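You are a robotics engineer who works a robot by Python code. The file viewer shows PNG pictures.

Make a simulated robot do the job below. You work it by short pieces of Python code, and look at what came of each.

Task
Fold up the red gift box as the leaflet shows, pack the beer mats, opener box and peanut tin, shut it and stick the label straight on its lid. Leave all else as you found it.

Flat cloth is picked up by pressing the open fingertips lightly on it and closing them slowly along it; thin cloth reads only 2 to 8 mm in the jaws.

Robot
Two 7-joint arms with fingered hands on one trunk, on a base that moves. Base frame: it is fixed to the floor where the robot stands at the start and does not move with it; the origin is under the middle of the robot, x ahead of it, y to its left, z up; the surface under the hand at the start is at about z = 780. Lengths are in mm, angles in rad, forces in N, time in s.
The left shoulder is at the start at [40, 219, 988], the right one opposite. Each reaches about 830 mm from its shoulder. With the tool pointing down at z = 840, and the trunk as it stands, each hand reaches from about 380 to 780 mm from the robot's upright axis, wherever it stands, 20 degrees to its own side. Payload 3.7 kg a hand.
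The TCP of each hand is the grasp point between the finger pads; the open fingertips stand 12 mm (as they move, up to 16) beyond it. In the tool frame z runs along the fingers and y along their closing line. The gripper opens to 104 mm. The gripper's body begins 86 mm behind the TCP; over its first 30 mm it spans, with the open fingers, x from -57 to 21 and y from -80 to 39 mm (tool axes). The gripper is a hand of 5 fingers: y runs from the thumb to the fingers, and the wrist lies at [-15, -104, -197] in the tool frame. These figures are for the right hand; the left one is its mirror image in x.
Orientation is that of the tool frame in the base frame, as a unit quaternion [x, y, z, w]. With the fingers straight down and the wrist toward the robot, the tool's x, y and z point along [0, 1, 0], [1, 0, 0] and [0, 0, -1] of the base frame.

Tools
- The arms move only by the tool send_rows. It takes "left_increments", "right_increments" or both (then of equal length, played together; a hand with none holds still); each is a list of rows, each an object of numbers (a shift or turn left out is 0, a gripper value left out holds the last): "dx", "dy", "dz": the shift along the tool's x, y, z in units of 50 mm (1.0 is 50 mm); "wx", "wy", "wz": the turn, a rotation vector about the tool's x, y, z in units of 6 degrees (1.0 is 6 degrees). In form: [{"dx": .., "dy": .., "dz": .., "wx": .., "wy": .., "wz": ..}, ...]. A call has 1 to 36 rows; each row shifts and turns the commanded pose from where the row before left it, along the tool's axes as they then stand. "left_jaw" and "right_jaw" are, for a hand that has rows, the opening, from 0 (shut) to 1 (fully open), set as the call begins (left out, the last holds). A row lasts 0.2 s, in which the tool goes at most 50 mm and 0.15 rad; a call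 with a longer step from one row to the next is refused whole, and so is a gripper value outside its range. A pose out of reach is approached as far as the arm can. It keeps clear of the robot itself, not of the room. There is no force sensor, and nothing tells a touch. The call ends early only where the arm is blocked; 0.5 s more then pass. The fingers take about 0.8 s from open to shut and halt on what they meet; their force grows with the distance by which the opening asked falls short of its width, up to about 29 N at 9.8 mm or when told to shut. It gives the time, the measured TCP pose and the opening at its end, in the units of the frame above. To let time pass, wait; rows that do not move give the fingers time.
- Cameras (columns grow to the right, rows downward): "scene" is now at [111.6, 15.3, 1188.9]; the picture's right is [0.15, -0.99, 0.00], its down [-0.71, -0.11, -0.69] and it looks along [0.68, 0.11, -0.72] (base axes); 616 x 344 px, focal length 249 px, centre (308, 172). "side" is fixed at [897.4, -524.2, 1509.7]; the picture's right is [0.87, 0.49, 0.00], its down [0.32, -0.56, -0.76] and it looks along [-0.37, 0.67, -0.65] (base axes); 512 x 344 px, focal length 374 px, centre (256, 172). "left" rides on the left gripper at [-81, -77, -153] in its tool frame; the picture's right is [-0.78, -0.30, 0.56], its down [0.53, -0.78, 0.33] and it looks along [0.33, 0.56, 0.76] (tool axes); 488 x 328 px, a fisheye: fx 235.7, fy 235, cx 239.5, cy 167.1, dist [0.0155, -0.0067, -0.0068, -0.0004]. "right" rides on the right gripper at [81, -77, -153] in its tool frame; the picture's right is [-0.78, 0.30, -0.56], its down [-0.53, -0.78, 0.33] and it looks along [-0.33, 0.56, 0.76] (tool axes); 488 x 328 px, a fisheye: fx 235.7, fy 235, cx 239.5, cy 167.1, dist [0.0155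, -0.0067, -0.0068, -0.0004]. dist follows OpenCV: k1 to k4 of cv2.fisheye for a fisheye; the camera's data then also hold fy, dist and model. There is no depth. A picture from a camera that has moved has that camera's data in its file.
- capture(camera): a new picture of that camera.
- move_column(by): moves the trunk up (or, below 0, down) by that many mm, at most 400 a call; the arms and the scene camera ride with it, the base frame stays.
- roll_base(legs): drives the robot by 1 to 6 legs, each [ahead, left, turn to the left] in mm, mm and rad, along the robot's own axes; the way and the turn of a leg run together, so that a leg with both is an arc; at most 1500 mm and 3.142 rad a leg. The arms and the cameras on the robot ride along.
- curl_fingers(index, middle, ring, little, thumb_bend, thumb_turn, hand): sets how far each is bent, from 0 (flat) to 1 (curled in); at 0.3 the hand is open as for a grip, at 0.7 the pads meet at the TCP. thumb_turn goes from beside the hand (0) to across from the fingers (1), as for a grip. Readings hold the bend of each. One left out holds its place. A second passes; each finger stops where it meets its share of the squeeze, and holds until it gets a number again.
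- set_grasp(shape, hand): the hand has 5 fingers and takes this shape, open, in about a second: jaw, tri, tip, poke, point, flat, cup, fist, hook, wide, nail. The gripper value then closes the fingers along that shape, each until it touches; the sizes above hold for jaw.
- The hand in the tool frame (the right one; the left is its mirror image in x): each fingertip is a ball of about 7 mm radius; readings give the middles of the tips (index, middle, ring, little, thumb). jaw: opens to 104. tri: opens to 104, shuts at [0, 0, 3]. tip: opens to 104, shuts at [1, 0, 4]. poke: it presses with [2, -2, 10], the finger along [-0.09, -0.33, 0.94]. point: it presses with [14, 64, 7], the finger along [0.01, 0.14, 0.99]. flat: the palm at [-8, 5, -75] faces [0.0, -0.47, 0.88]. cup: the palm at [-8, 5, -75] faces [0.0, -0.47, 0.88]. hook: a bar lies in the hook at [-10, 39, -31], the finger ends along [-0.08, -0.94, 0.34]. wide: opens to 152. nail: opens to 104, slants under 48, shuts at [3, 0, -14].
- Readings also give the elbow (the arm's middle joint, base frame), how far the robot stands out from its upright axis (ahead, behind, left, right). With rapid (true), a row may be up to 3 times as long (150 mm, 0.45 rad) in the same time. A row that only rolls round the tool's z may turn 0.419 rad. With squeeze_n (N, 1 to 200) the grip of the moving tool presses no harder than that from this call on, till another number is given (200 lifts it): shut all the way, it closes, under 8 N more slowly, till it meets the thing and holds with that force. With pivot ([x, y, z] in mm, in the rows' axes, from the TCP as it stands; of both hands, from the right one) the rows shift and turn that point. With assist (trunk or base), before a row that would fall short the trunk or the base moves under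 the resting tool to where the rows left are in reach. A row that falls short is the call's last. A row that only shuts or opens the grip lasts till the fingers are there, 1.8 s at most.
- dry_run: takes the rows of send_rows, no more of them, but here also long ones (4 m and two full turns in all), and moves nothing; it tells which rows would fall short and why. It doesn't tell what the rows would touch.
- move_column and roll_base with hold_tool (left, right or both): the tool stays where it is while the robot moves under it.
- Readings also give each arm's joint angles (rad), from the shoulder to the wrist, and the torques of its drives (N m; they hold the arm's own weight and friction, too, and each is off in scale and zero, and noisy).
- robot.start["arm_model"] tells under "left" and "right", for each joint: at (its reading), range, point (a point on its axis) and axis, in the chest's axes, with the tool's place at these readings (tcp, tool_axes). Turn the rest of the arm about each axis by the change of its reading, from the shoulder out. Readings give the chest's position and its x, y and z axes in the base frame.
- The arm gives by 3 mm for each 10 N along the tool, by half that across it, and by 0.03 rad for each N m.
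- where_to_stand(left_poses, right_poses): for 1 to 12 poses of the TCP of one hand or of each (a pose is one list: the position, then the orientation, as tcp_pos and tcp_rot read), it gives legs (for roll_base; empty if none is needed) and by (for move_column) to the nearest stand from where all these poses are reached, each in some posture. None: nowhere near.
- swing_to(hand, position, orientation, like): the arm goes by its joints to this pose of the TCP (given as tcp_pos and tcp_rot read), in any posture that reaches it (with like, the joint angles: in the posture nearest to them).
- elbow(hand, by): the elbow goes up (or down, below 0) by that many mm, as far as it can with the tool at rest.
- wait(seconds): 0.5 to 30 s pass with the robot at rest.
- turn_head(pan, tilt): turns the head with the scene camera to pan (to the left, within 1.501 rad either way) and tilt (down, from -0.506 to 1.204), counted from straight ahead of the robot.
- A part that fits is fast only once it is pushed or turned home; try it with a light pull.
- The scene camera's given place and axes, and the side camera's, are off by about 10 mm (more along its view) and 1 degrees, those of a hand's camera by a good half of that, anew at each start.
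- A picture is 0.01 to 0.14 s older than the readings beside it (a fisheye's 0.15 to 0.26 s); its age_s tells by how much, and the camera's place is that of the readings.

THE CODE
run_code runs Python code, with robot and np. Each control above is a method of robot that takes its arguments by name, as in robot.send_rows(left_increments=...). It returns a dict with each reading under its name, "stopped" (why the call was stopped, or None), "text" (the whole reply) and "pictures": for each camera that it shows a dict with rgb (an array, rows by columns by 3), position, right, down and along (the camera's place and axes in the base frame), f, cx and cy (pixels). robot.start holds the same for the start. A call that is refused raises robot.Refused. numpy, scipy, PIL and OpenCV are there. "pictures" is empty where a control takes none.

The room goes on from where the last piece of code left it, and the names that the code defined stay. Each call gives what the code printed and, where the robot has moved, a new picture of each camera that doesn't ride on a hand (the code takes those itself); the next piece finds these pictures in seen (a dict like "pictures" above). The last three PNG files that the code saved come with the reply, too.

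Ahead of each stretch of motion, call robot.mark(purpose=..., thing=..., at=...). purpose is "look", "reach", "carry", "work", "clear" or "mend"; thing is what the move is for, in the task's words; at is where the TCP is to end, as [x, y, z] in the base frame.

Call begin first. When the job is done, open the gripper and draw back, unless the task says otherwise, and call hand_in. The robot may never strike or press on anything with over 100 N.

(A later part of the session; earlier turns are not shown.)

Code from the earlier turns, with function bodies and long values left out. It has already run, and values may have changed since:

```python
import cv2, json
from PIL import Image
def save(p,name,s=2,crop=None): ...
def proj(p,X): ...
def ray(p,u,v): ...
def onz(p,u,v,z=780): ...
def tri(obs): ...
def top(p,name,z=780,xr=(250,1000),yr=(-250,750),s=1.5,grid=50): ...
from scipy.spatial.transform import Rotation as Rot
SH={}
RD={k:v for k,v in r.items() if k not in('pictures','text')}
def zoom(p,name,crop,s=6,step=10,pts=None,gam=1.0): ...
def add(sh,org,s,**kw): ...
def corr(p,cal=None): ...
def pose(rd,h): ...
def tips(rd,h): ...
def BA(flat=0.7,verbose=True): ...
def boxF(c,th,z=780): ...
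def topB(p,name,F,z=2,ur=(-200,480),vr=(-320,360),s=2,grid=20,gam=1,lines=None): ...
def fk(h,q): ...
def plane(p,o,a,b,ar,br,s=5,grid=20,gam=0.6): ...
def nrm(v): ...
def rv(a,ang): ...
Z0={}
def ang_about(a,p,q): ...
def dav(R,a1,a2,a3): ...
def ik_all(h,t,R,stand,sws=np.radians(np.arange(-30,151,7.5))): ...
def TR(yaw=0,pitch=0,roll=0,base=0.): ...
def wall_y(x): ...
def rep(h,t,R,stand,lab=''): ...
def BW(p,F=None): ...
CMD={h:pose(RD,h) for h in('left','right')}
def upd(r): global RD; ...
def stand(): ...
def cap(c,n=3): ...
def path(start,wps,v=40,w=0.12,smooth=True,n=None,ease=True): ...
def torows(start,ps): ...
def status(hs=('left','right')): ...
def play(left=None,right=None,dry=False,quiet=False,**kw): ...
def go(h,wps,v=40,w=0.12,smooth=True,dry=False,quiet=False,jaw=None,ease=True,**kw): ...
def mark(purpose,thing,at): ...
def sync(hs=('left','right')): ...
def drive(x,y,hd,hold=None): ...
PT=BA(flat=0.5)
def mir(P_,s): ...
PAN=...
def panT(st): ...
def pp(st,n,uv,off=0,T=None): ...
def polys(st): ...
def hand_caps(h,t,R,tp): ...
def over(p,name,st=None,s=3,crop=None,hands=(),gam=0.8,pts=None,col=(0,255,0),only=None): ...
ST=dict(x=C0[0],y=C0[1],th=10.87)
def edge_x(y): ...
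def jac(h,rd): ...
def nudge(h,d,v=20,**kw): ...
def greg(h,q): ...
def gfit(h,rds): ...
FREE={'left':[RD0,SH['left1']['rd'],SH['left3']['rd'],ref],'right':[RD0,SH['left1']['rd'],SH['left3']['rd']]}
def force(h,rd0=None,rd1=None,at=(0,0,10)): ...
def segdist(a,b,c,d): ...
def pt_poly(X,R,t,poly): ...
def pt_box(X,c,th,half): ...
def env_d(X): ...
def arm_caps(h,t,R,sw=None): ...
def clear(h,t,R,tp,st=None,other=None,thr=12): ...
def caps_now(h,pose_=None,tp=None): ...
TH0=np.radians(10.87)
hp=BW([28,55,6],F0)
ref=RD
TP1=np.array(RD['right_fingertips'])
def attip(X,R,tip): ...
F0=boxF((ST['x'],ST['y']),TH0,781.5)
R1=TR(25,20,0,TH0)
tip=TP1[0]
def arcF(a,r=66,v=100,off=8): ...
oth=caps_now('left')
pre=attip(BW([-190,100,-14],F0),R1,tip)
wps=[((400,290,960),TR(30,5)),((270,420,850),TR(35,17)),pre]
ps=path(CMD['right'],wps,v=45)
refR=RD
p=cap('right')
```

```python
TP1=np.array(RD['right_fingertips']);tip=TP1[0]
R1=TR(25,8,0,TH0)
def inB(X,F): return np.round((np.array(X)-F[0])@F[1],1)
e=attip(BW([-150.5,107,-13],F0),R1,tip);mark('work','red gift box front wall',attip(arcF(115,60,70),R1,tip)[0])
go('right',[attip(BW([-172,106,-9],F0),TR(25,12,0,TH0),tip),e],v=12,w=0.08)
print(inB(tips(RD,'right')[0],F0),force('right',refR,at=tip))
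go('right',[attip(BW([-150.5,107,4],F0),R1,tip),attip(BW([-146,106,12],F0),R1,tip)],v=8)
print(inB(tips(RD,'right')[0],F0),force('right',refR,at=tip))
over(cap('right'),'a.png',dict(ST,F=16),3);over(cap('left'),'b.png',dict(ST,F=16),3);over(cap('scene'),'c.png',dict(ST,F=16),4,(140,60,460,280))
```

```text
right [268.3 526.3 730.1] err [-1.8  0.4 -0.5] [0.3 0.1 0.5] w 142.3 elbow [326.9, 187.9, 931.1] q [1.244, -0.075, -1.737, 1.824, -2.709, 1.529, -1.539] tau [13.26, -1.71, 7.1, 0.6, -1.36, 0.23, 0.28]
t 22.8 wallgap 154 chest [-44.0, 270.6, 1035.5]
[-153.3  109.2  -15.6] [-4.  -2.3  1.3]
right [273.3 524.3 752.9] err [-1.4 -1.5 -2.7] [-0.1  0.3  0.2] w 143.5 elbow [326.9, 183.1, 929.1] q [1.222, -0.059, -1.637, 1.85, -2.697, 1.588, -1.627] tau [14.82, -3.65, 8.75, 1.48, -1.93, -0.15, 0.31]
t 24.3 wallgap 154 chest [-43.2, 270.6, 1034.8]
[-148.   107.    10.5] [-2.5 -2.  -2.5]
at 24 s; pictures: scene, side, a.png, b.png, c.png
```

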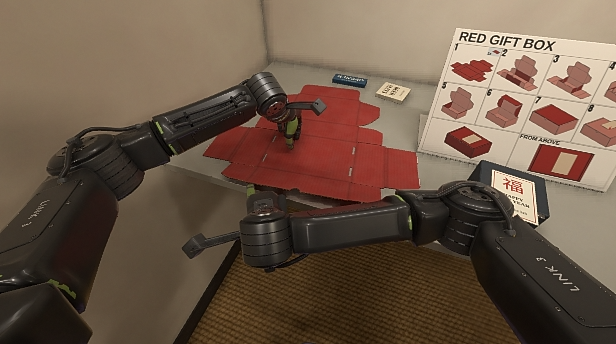

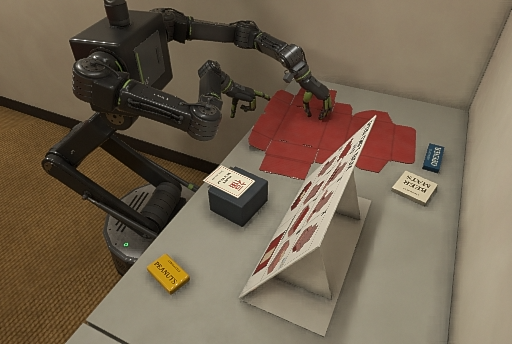

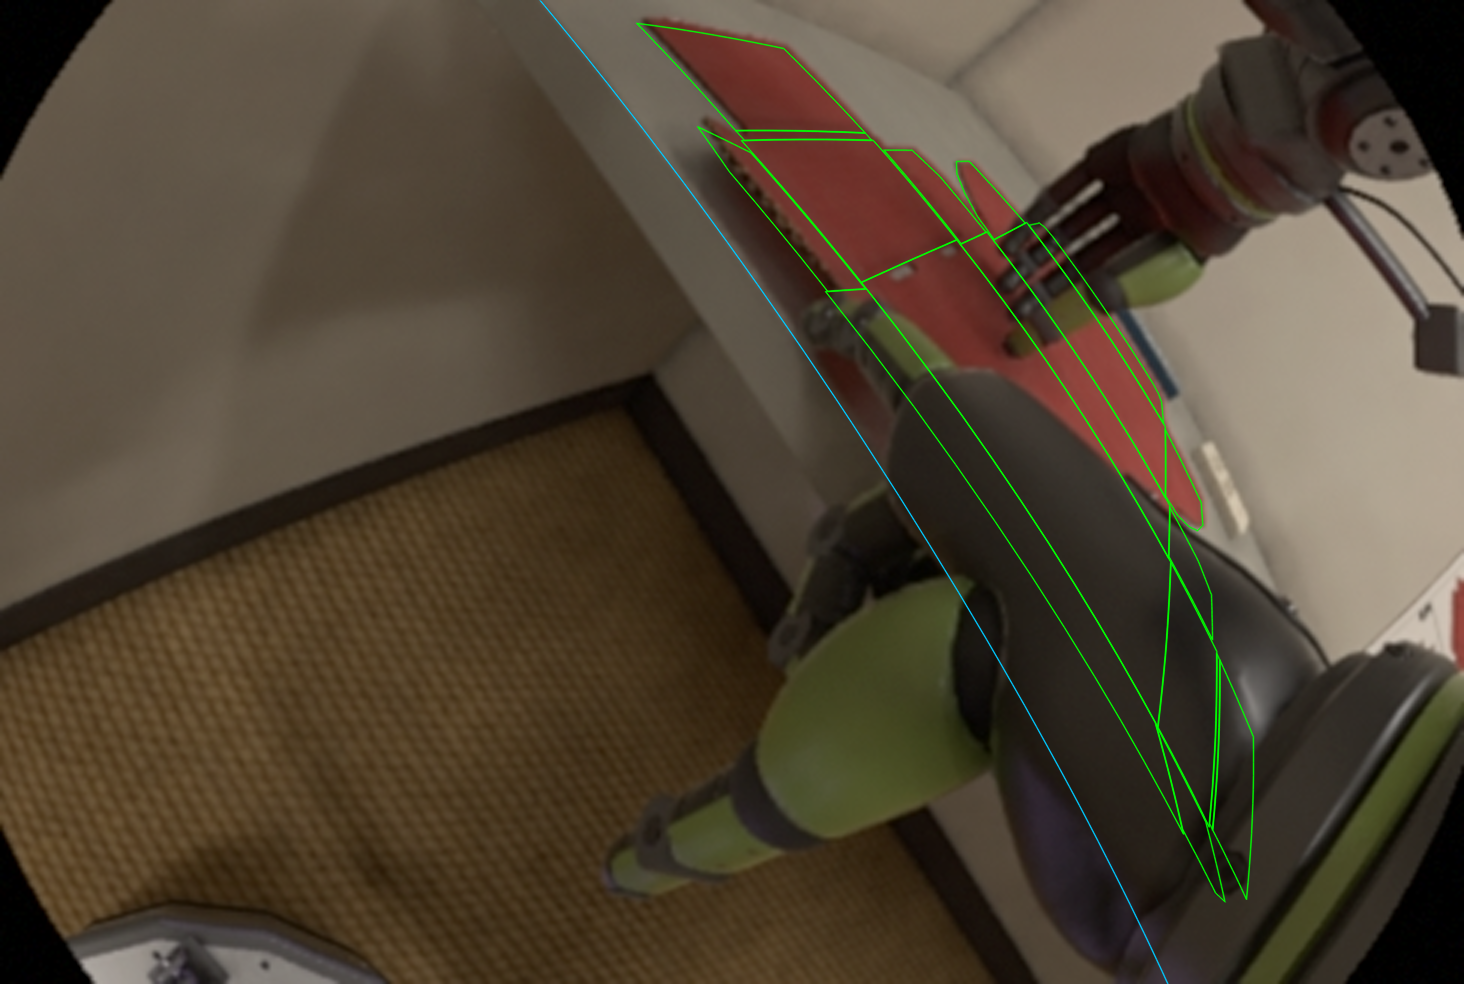

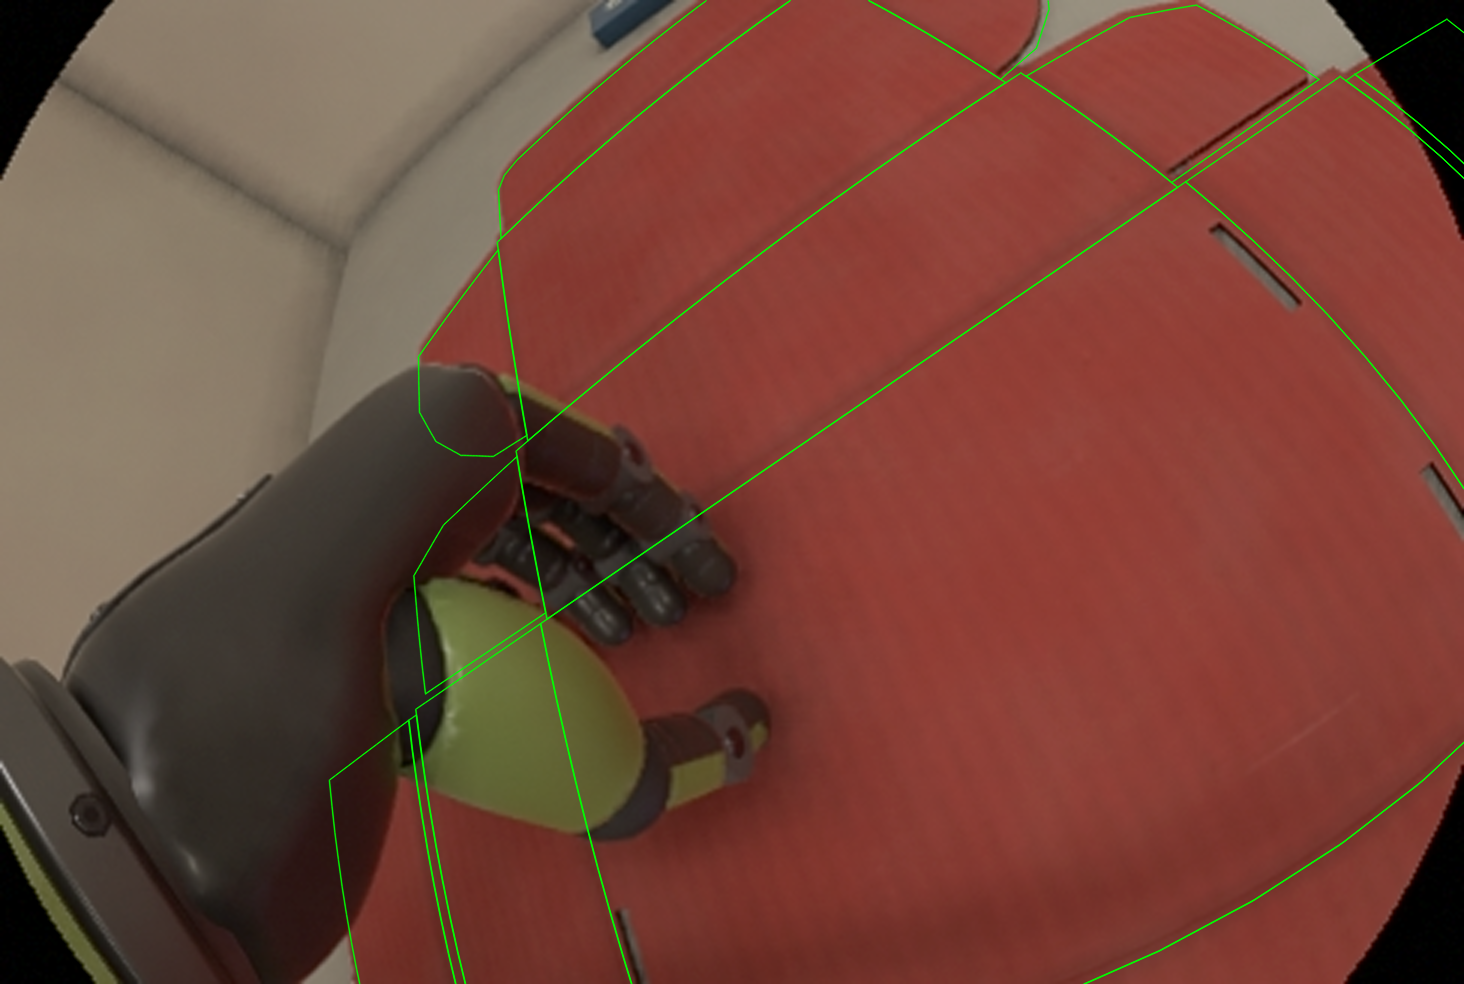

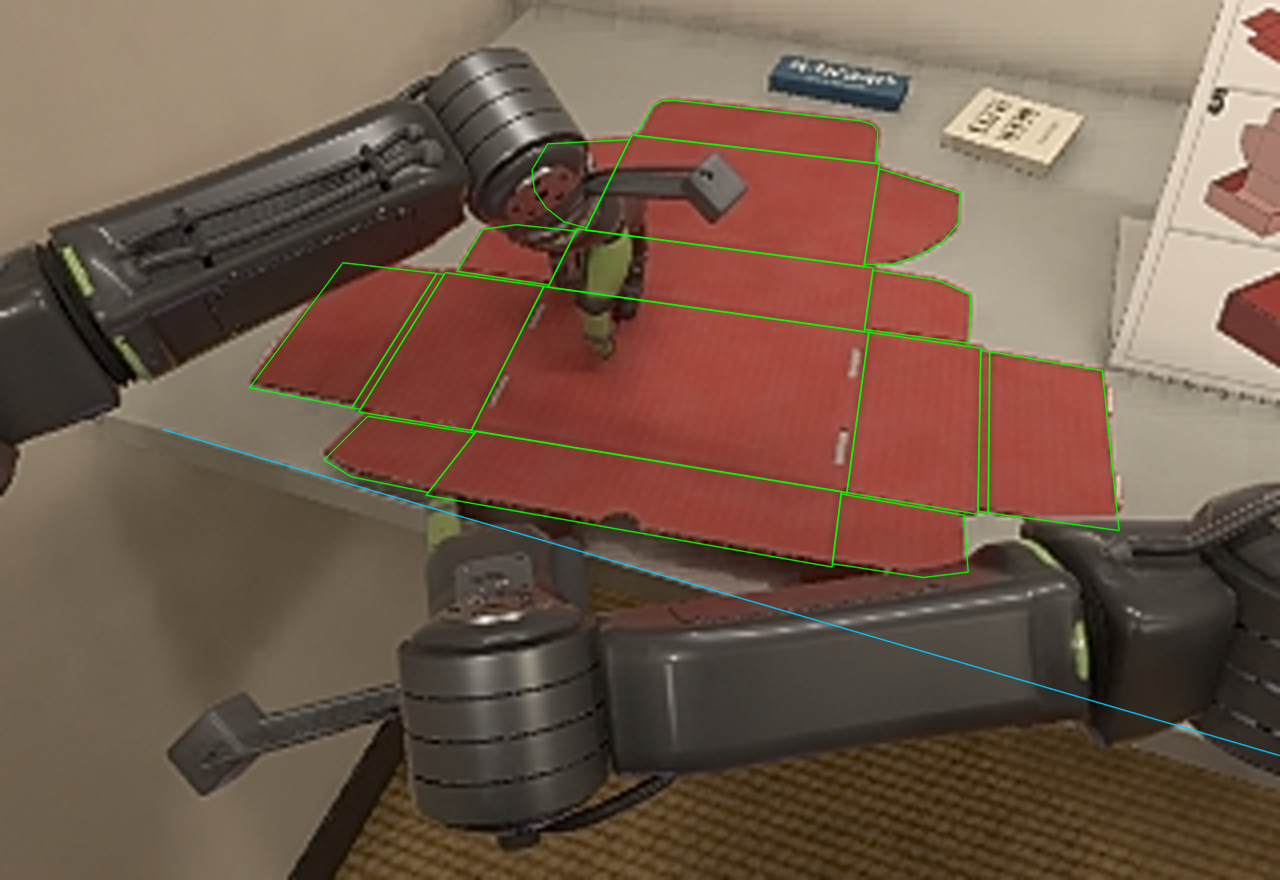

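```python
R2=TR(25,3,0,TH0)
wps=[attip(arcF(a,r_,v_,9),R,tip) for a,r_,v_,R in[(28,64,102,R1),(45,61,95,R1),(70,60,85,R2),(92,60,75,R2),(113,60,70,R2)]]
ps=path(CMD['right'],wps,v=12)
oth=caps_now('left')
print(clear('right',*ps[-1],TP1,dict(ST,F=113),oth))
play(right=ps);print(inB(tips(RD,'right')[0],F0),force('right',refR,at=tip))
SH['sF1']=cap('side');SH['cF1']=cap('scene');r1=RD
go('right',[attip(arcF(95,60,70,9),R2,tip),attip(arcF(65,60,70,9),R2,tip)],v=14)
print(inB(tips(RD,'right')[0],F0),force('right',refR,at=tip),force('right',RD,r1,at=tip))
a=over(SH['sF1'],None,dict(ST,F=113),6,(210,60,350,180));b=over(cap('side'),None,dict(ST,F=90),6,(210,60,350,180))
Image.fromarray(np.hstack([a,b])).save('a.png')
over(cap('left'),'b.png',dict(ST,F=90),3);over(cap('scene'),'c.png',dict(ST,F=90),4,(140,60,460,280))
```

```text
f0/F:1
right [360.  505.5 811.5] err [-2.2  0.8  1.1] [ 0.4 -0.1  0.8] w 140.7 elbow [357.2, 144.7, 966.4] q [1.346, 0.084, -1.456, 1.758, -2.445, 1.48, -1.885] tau [15.27, 0.22, 7.35, -0.66, -1.39, 0.31, 0.36]
t 27.1 wallgap 154 chest [-43.1, 270.6, 1034.8]
[-65.8  73.3  56.3] [-5.1 -0.8  1.9]
right [314.1 495.3 801.8] err [-0.3 -0.2 -0.4] [0.  0.1 0.1] w 143.2 elbow [349.8, 151.3, 957.4] q [1.319, 0.058, -1.484, 1.885, -2.48, 1.593, -1.765] tau [13.79, -2.68, 7.26, 1.48, -0.72, -0.27, 0.14]
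t 29.2 wallgap 156 chest [-41.7, 270.9, 1033.5]
[-109.9   69.7   50.9] [ 0.  -0.6  0.8] [-5. -0.  1.]
at 29 s; pictures: scene, side, a.png, b.png, c.png
```

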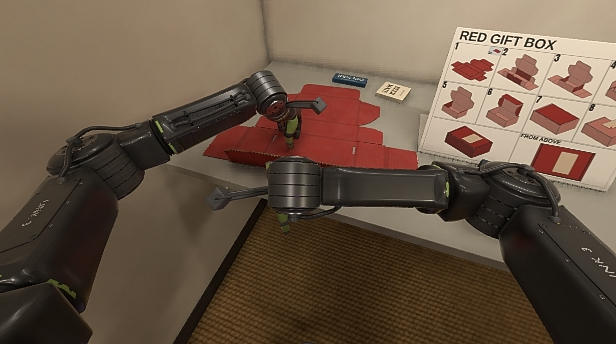

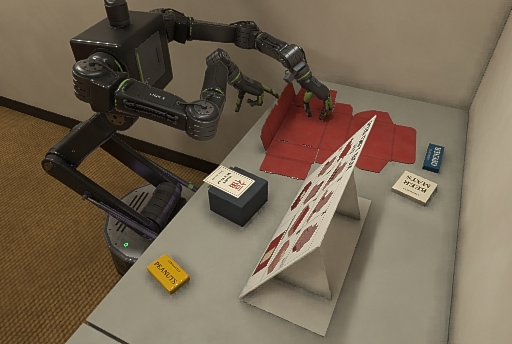

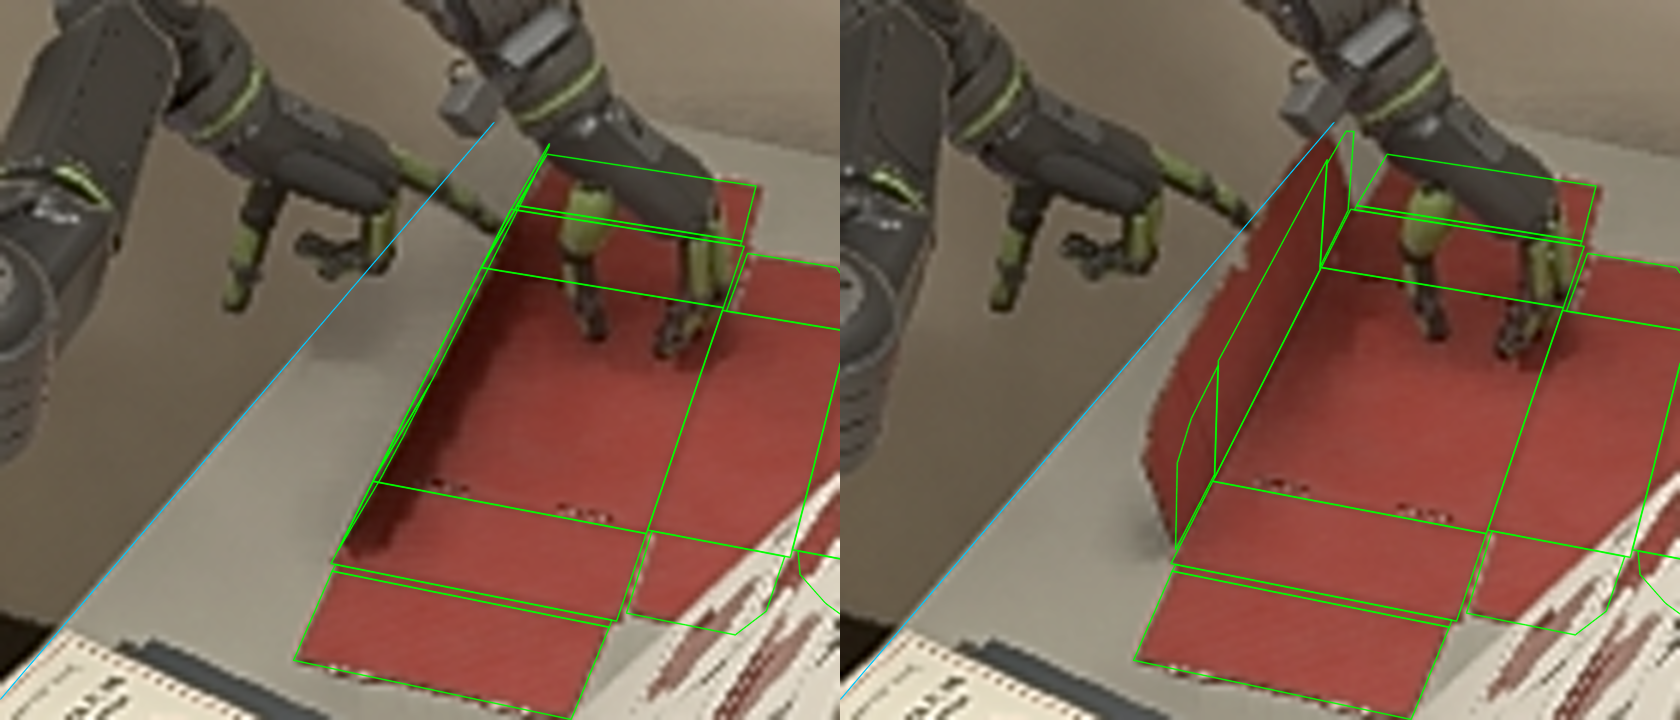

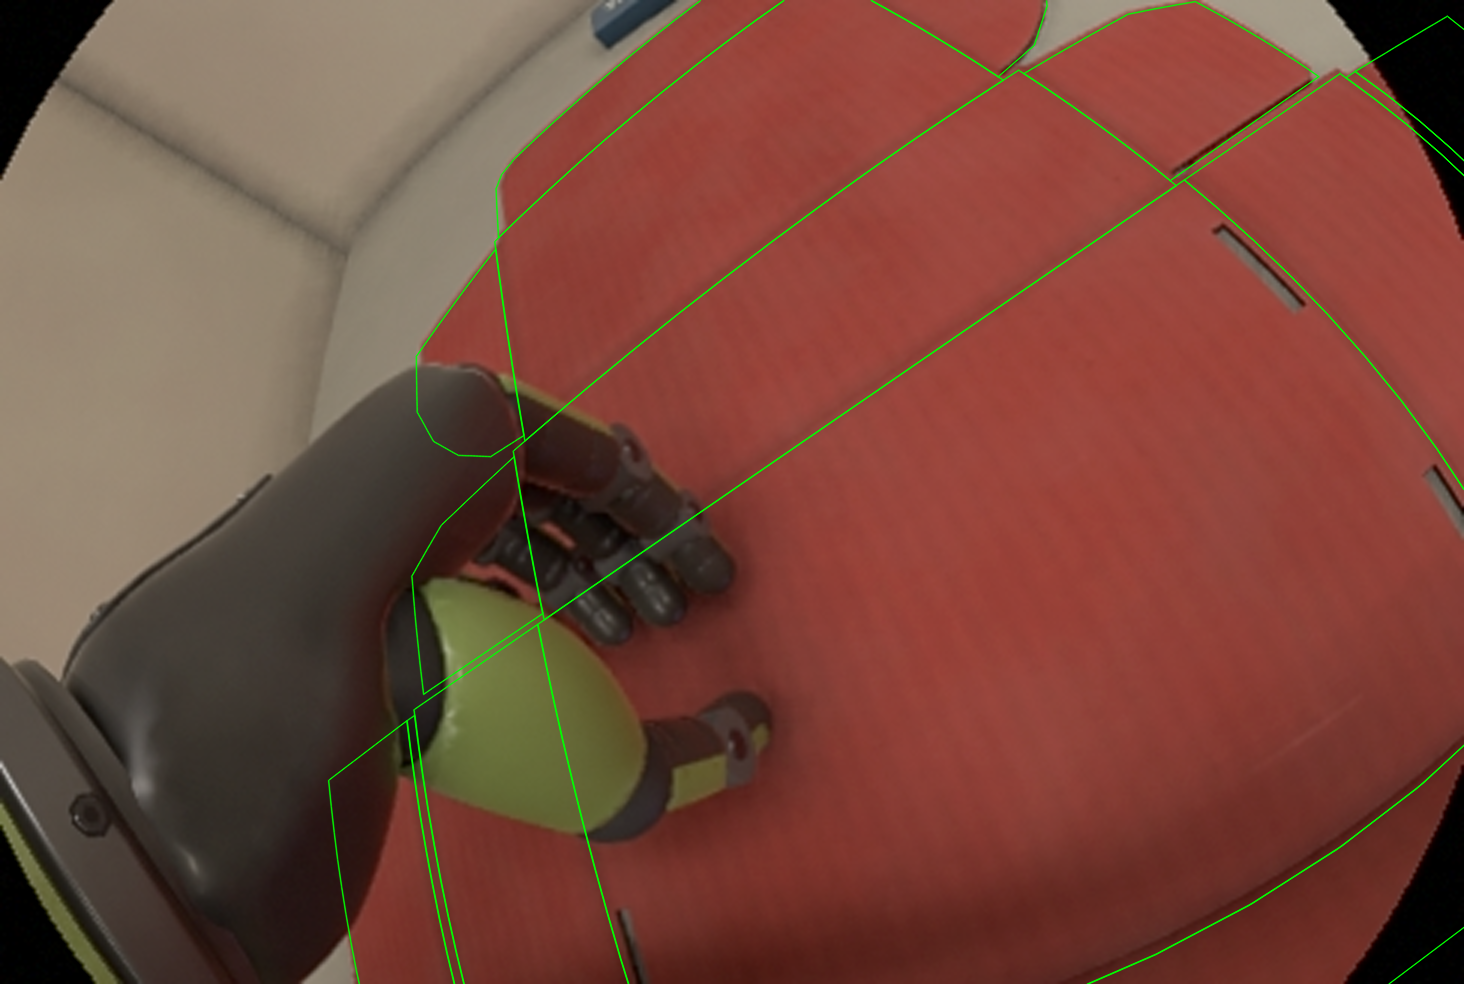

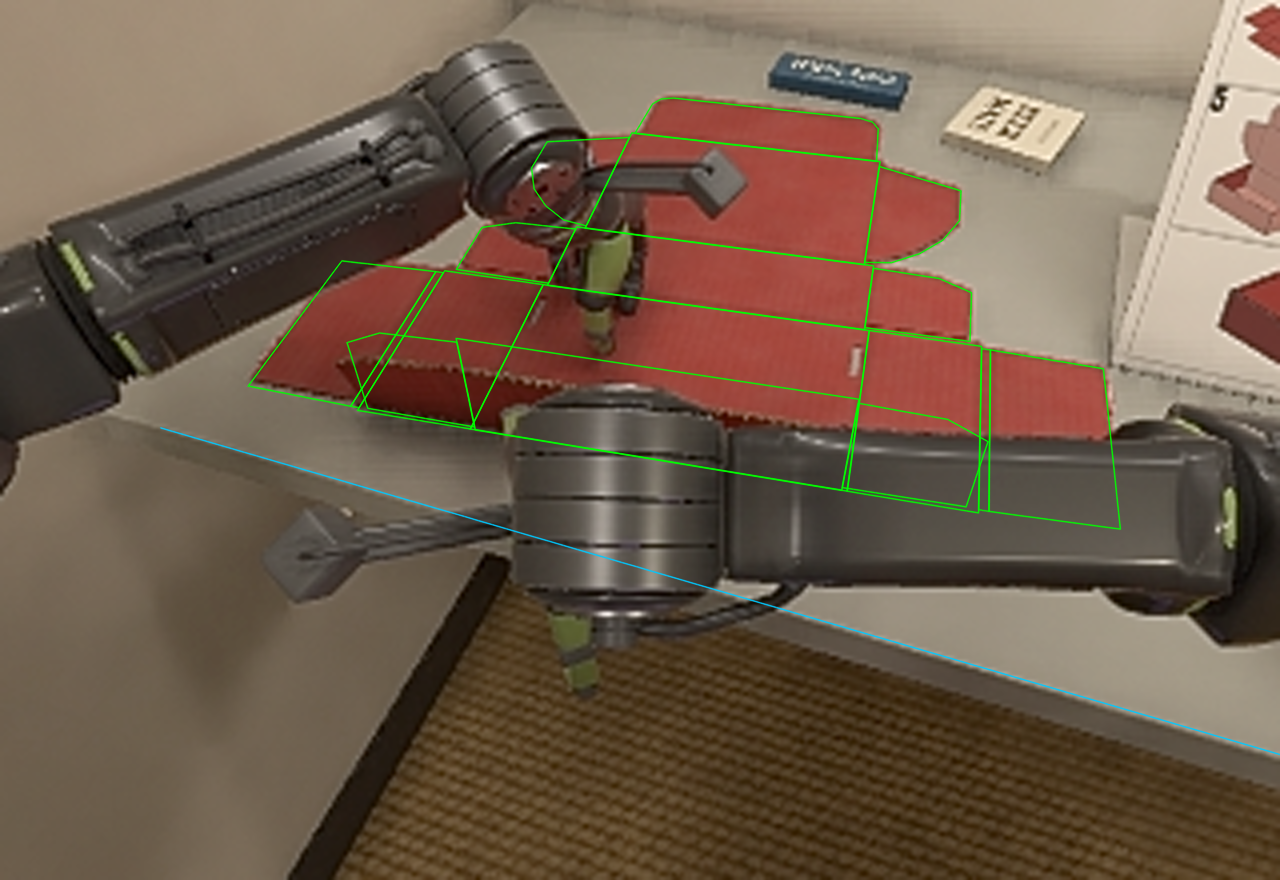

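```python
from scipy.optimize import minimize
def labels(p):
    im=p['rgb'].astype(float);R_,G,B=im[...,0],im[...,1],im[...,2];s=R_+G+B+12
    red=np.clip(((R_-G)/s-0.10)/0.16,0,1)*np.clip(((R_-G)-(G-B)*1.2)/(0.08*s),0,1)*np.clip((R_-22)/12,0,1)
    grn=(G-B)/s>0.14; grn&=G>R_*0.95
    thr=0.55*np.median(G[(abs(R_-G)/s<0.04)&(G>70)])
    bg=np.clip((G-thr*0.85)/(thr*0.3),0,1)*(~grn)
    floor=((G-B)/s>0.12)&((R_-G)/s>0.08)&((R_-G)<(G-B)*1.4)
    bg=np.maximum(bg,floor*1.0)*(1-red)
    c=corr(p);m=np.ones(red.shape,np.uint8)
    if p['cam']=='side':
        q=proj(c,np.array([PT['fBL'],PT['fBR'],PT['fTR'],PT['fTL']]));cv2.fillPoly(m,[q.round().astype(np.int32)],0);m=cv2.erode(m,np.ones((5,5),np.uint8))
    occ=np.ones(red.shape,np.uint8)
    for h in('left','right'):
        t,R=pose(p['rd'],h);W=t+R@Z0[h]['wt']
        for a,b,r_,n in hand_caps(h,t,R,p['rd'][h+'_fingertips'])+[(W,np.array(p['rd'][h+'_elbow']),50,'')]:
            if n=='cam' and p['cam']==h: continue
            for X in np.linspace(a,b,8):
                d=X-c['position']
                if d@c['along']>25:
                    uv=proj(c,X);cv2.circle(occ,(int(np.clip(uv[0],-3000,3000)),int(np.clip(uv[1],-3000,3000))),int(min(c['f']*r_/np.linalg.norm(d)*1.1,300)),0,-1)
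    return red*m,bg*m*occ
def render(c,PL,shape,ss=3):
    m=np.zeros((shape[0]*ss,shape[1]*ss),np.uint8)
    for Pn in PL.values():
        if c.get('model'): Pn=np.concatenate([np.linspace(Pn[i],Pn[(i+1)%len(Pn)],8,endpoint=False) for i in range(len(Pn))])
        elif ((Pn-c['position'])@c['along']).min()<10: continue
        uv=np.clip((proj(c,Pn)+0.5)*ss-0.5,-20000,20000);cv2.fillPoly(m,[np.round(uv*16).astype(np.int32)],255,cv2.LINE_AA,4)
    return cv2.resize(m,(shape[1],shape[0]),interpolation=cv2.INTER_AREA)/255.
def fit(st,keys,ps,verbose=True,prior=0.0):
    D=[(corr(p),)+labels(p)+(0.4 if p['cam'] in('left','right') else 1,) for p in ps];st=dict(st);st0=dict(st)
    def cost(s):
        PL=polys(s);return sum(w*((bg-red)*render(c,PL,red.shape,2)).sum() for c,red,bg,w in D)+prior*sum((s.get(k,0)-st0.get(k,0))**2 for k in keys)
    best=cost(st)
    for step in(8,4,2,1,0.5):
        for it in range(8):
            imp=False
            for k in keys:
                d=step*(0.3 if k in('th','pitch','roll') else 0.7 if k in('x','y','z') else 1)
                for sg in(1,-1):
                    moved=False
                    while True:
                        s=dict(st);s[k]=s.get(k,0)+sg*d;c_=cost(s)
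                        if c_<best-0.02: st,best,imp,moved=s,c_,True,True
                        else: break
                    if moved: break
            if not imp: break
    if verbose: print({k:round(float(st.get(k,0)),1) for k in keys})
    return st
ST['z']=781.3
ps_=[cap(c) for c in('scene','side','right')]
ST=fit(dict(ST,F=70),['F'],ps_)
fit(ST,['F'],ps_[:1]);fit(ST,['F'],ps_[1:2]);fit(ST,['F'],ps_[2:]);fit(dict(ST,F=113),['F'],[SH['cF1']])
over(ps_[2],'a.png',ST,3,hands=('right',))
red,bg=labels(ps_[0]);red2,bg2=labels(ps_[2]);Image.fromarray((np.vstack([np.stack([red,bg,bg],-1)[:,:488],np.stack([red2,bg2,bg2],-1)])*255).astype(np.uint8)).save('b.png')
```

```text
{'F': 74.0}
{'F': 74.0}
{'F': 74.0}
{'F': 88.0}
{'F': 113.0}
at 29 s; pictures: a.png, b.png
```

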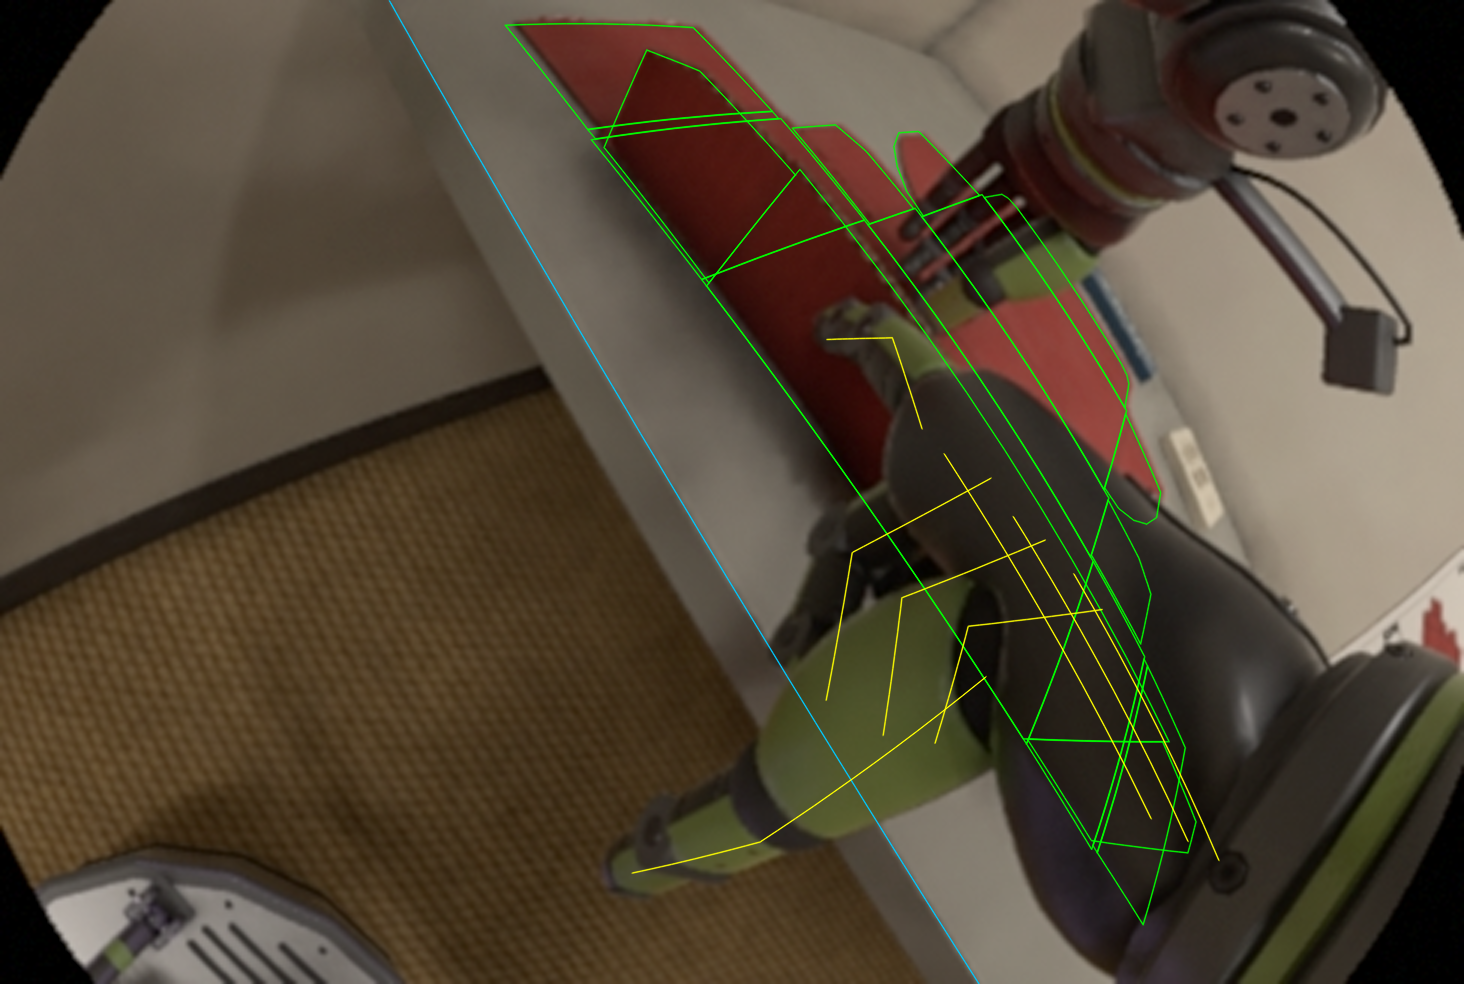

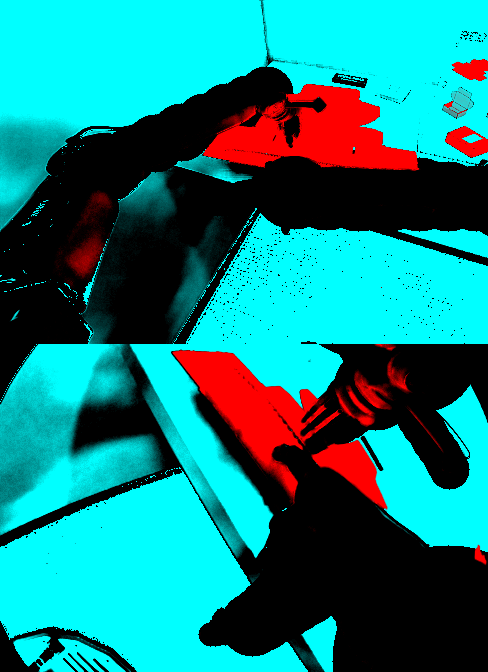

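```python
mark('work','red gift box front wall',attip(arcF(128,60,70,9),R2,tip)[0])
R3=TR(25,0,0,TH0)
wps=[attip(arcF(a,r_,v_,9),R,tip) for a,r_,v_,R in[(90,60,60,R2),(110,61,52,R3),(129,62,45,R3)]]
ps=path(CMD['right'],wps,v=14)
print(clear('right',*ps[-1],TP1,dict(ST,F=129),caps_now('left')),'|',clear('left',*pose(RD,'left'),RD['left_fingertips'],dict(ST,F=129)))
play(right=ps);print(inB(tips(RD,'right')[0],F0),force('right',refR,at=tip))
SH['sF2']=cap('side');SH['cF2']=cap('scene');r1=RD
go('right',[attip(arcF(105,62,40,9),R3,tip),attip(BW([-110,30,70],F0),R3,tip)],v=20)
ps_=[cap(c) for c in('scene','side')]
ST=fit(dict(ST,F=88),['F'],ps_);fit(dict(ST,F=129),['F'],[SH['cF2'],SH['sF2']])
a=over(SH['sF2'],None,dict(ST,F=129),6,(210,60,350,180));b=over(ps_[1],None,ST,6,(210,60,350,180))
Image.fromarray(np.hstack([a,b])).save('a.png');over(ps_[0],'c.png',ST,4,(140,60,460,280))
```

```text
f0/F:1 f0/o.pt:11 f0/o.ft:19 | ft/bot:0 f0/bot:1 ft/table:2 f1/bot:2 pt/F:3 f0/table:3 f1/table:4
right [381.2 483.3 813.4] err [-1.1  0.8  3. ] [ 0.1 -0.5  0.9] w 142.1 elbow [358.5, 121.8, 974.1] q [1.367, 0.155, -1.431, 1.747, -2.358, 1.456, -1.963] tau [13.94, 0.21, 6.29, -0.47, -0.43, 0.45, 0.28]
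t 31.0 wallgap 156 chest [-43.1, 271.6, 1034.2]
[-46.8  48.6  55.5] [-3.   0.3  4.6]
right [320.  454.4 827.6] err [-0.8 -1.   1. ] [-0.1  0.1  0.1] w 143.1 elbow [360.0, 117.2, 971.4] q [1.36, 0.166, -1.417, 1.984, -2.354, 1.635, -1.803] tau [14.28, -1.96, 7.19, 1.39, -0.72, -0.3, 0.15]
t 33.3 wallgap 153 chest [-42.7, 270.0, 1036.1]
{'F': 85.0}
{'F': 141.0}
at 33 s; pictures: scene, side, a.png, c.png
```

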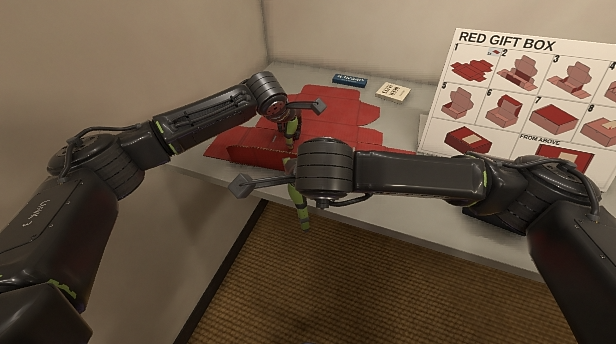

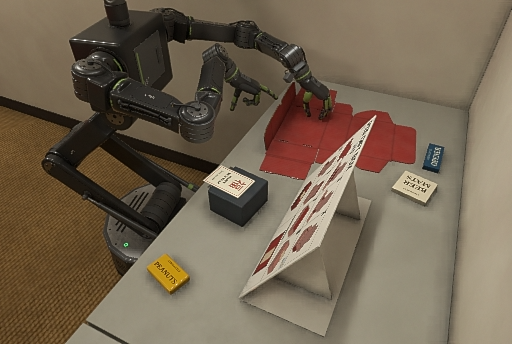

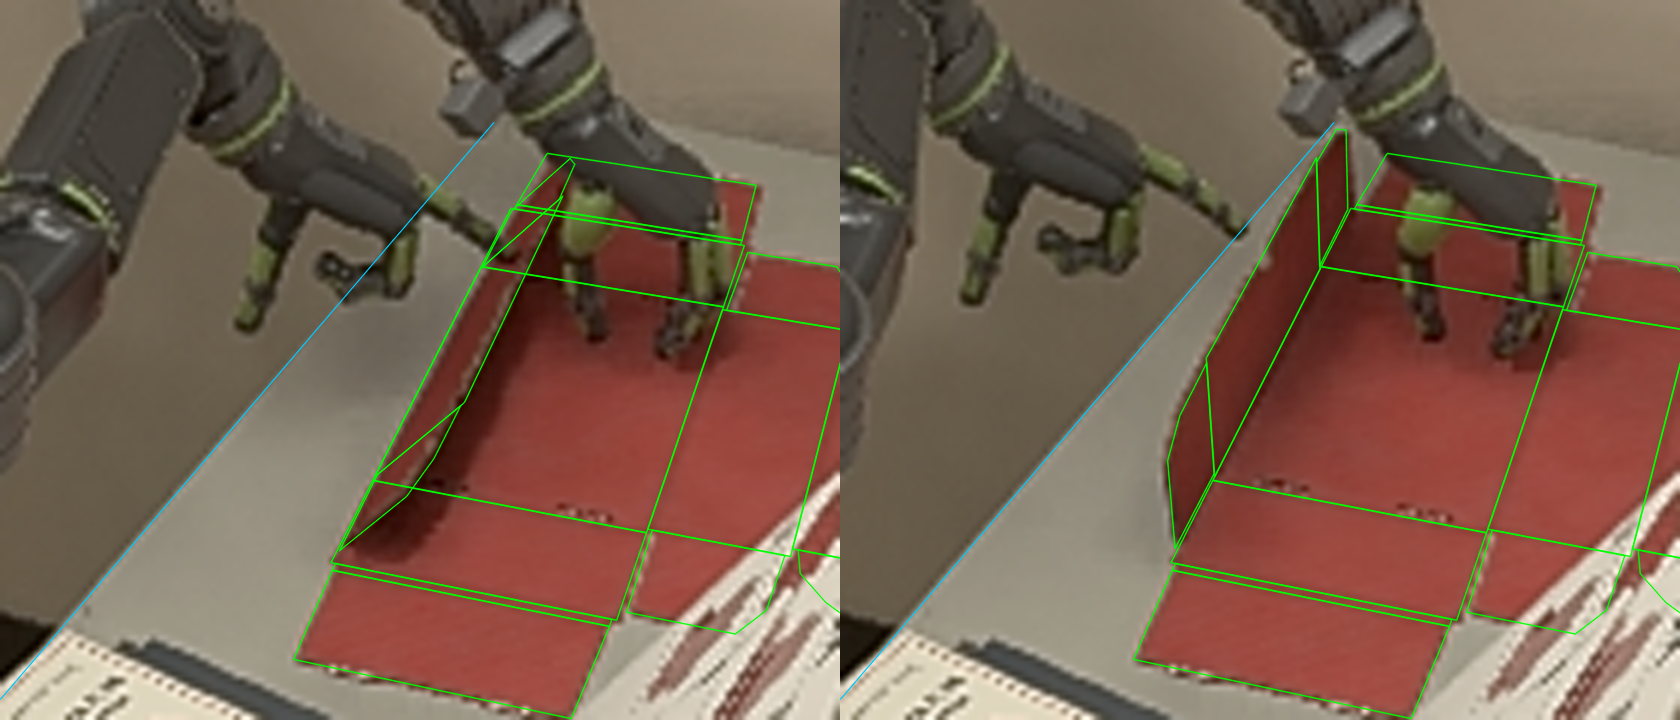

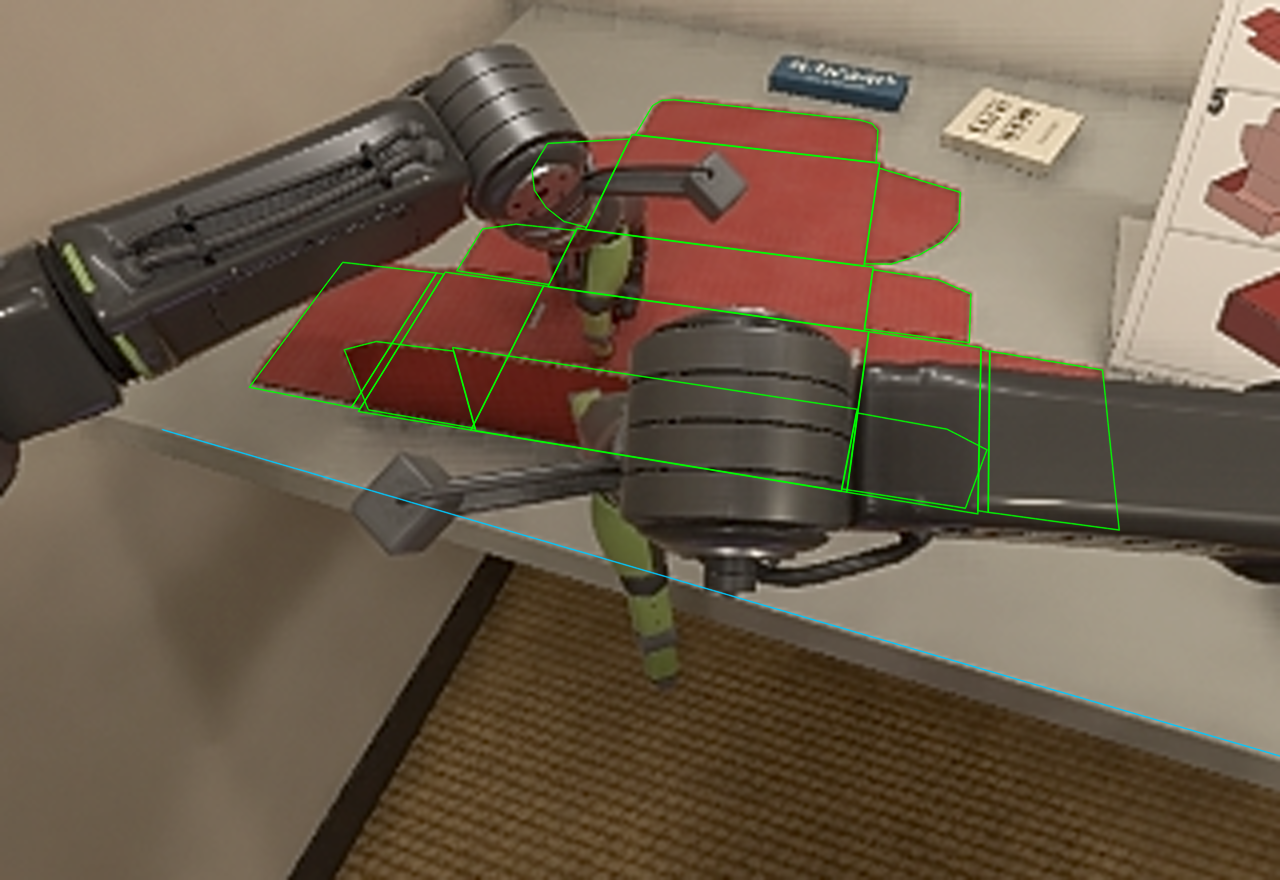

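```python
upd(robot.curl_fingers(hand='right',thumb_turn=0.0,thumb_bend=0.3))
TH1=np.radians(-6);F1=boxF((432,500),TH1,781.5)
Rr=TR(80,8,0,TH1)
preR=attip([585,315,965],Rr,tip);rep('right',*preR,stand())
pr=path(CMD['right'],[((350,330,900),TR(50,3)),preR],v=35)
RL=TR(0,-3,0,TH0)
pin=BW([-79,-30,30],F0)
pl=path(CMD['left'],[(BW([26,53,60],F0),TR(0,0,0,TH0)),(BW([0,30,108],F0),TR(0,0,0,TH0)),(BW([-70,-25,112],F0),RL),(BW([-81,-30,75],F0),RL),(pin,RL)],v=28)
pl=[CMD['left']]*2+pl
TPJ=np.array(RD['left_fingertips'])
for i,(t,R) in enumerate(pl):
    j=min(i,len(pr)-1);print(i,np.round(t),clear('left',t,R,TPJ,ST,caps_now('right',pr[j])),'|',clear('right',*pr[j],TP1,ST))
play(left=pl,right=pr,dry=True);
```

```text
r wristloc [ 526. -323.   72.] d=504  sw -7..135 best 98 m=0.56 q=[ 1.9  0.8 -1.8  1.3 -0.9  0.9  2.4] 
0 [522. 571. 786.] ft/bot:-8 f0/bot:-7 ft/table:-6 f1/bot:-6 f0/table:-5 f1/table:-4 f2/bot:-4 | 
1 [522. 571. 786.] ft/bot:-8 f0/bot:-7 ft/table:-6 f1/bot:-6 f0/table:-5 f1/table:-4 f2/bot:-4 | 
2 [522. 571. 799.] ft/bot:6 f0/bot:7 ft/table:7 f1/bot:7 f0/table:8 f1/table:9 f2/bot:10 | 
3 [521. 570. 826.]  | 
4 [519. 567. 852.]  | 
5 [511. 557. 875.]  | 
6 [498. 540. 890.]  | 
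7 [481. 519. 892.]  | 
8 [464. 499. 893.]  | 
9 [447. 479. 893.]  | 
10 [434. 469. 878.]  | 
11 [431. 467. 851.] ft/F:11 | 
12 [432. 467. 825.] f0/F:11 f1/F:12 | 
13 [433. 468. 812.] f0/F:11 pt/F:12 | 
right hand would fall short: row 9, 10, 11, 12, 13 (row 9: joint 7 at its end (1 is at the shoulder); short by 3.0 mm and 0.0 rad; another posture of the arm reaches the last pose; with assist the robot looks for a place from which the rows are in reach)
left fingertips at the last pose, as now bent (base frame): [[454.0, 465.0, 807.0], [451.0, 481.0, 808.0], [449.0, 497.0, 811.0], [449.0, 512.0, 822.0], [413.0, 463.0, 810.0]]
right fingertips at the last pose, as now bent (base frame): [[584.0, 316.0, 964.0], [574.0, 203.0, 964.0], [586.0, 196.0, 968.0], [597.0, 194.0, 974.0], [498.0, 182.0, 932.0]]
at 35 s; pictures: scene, side
```

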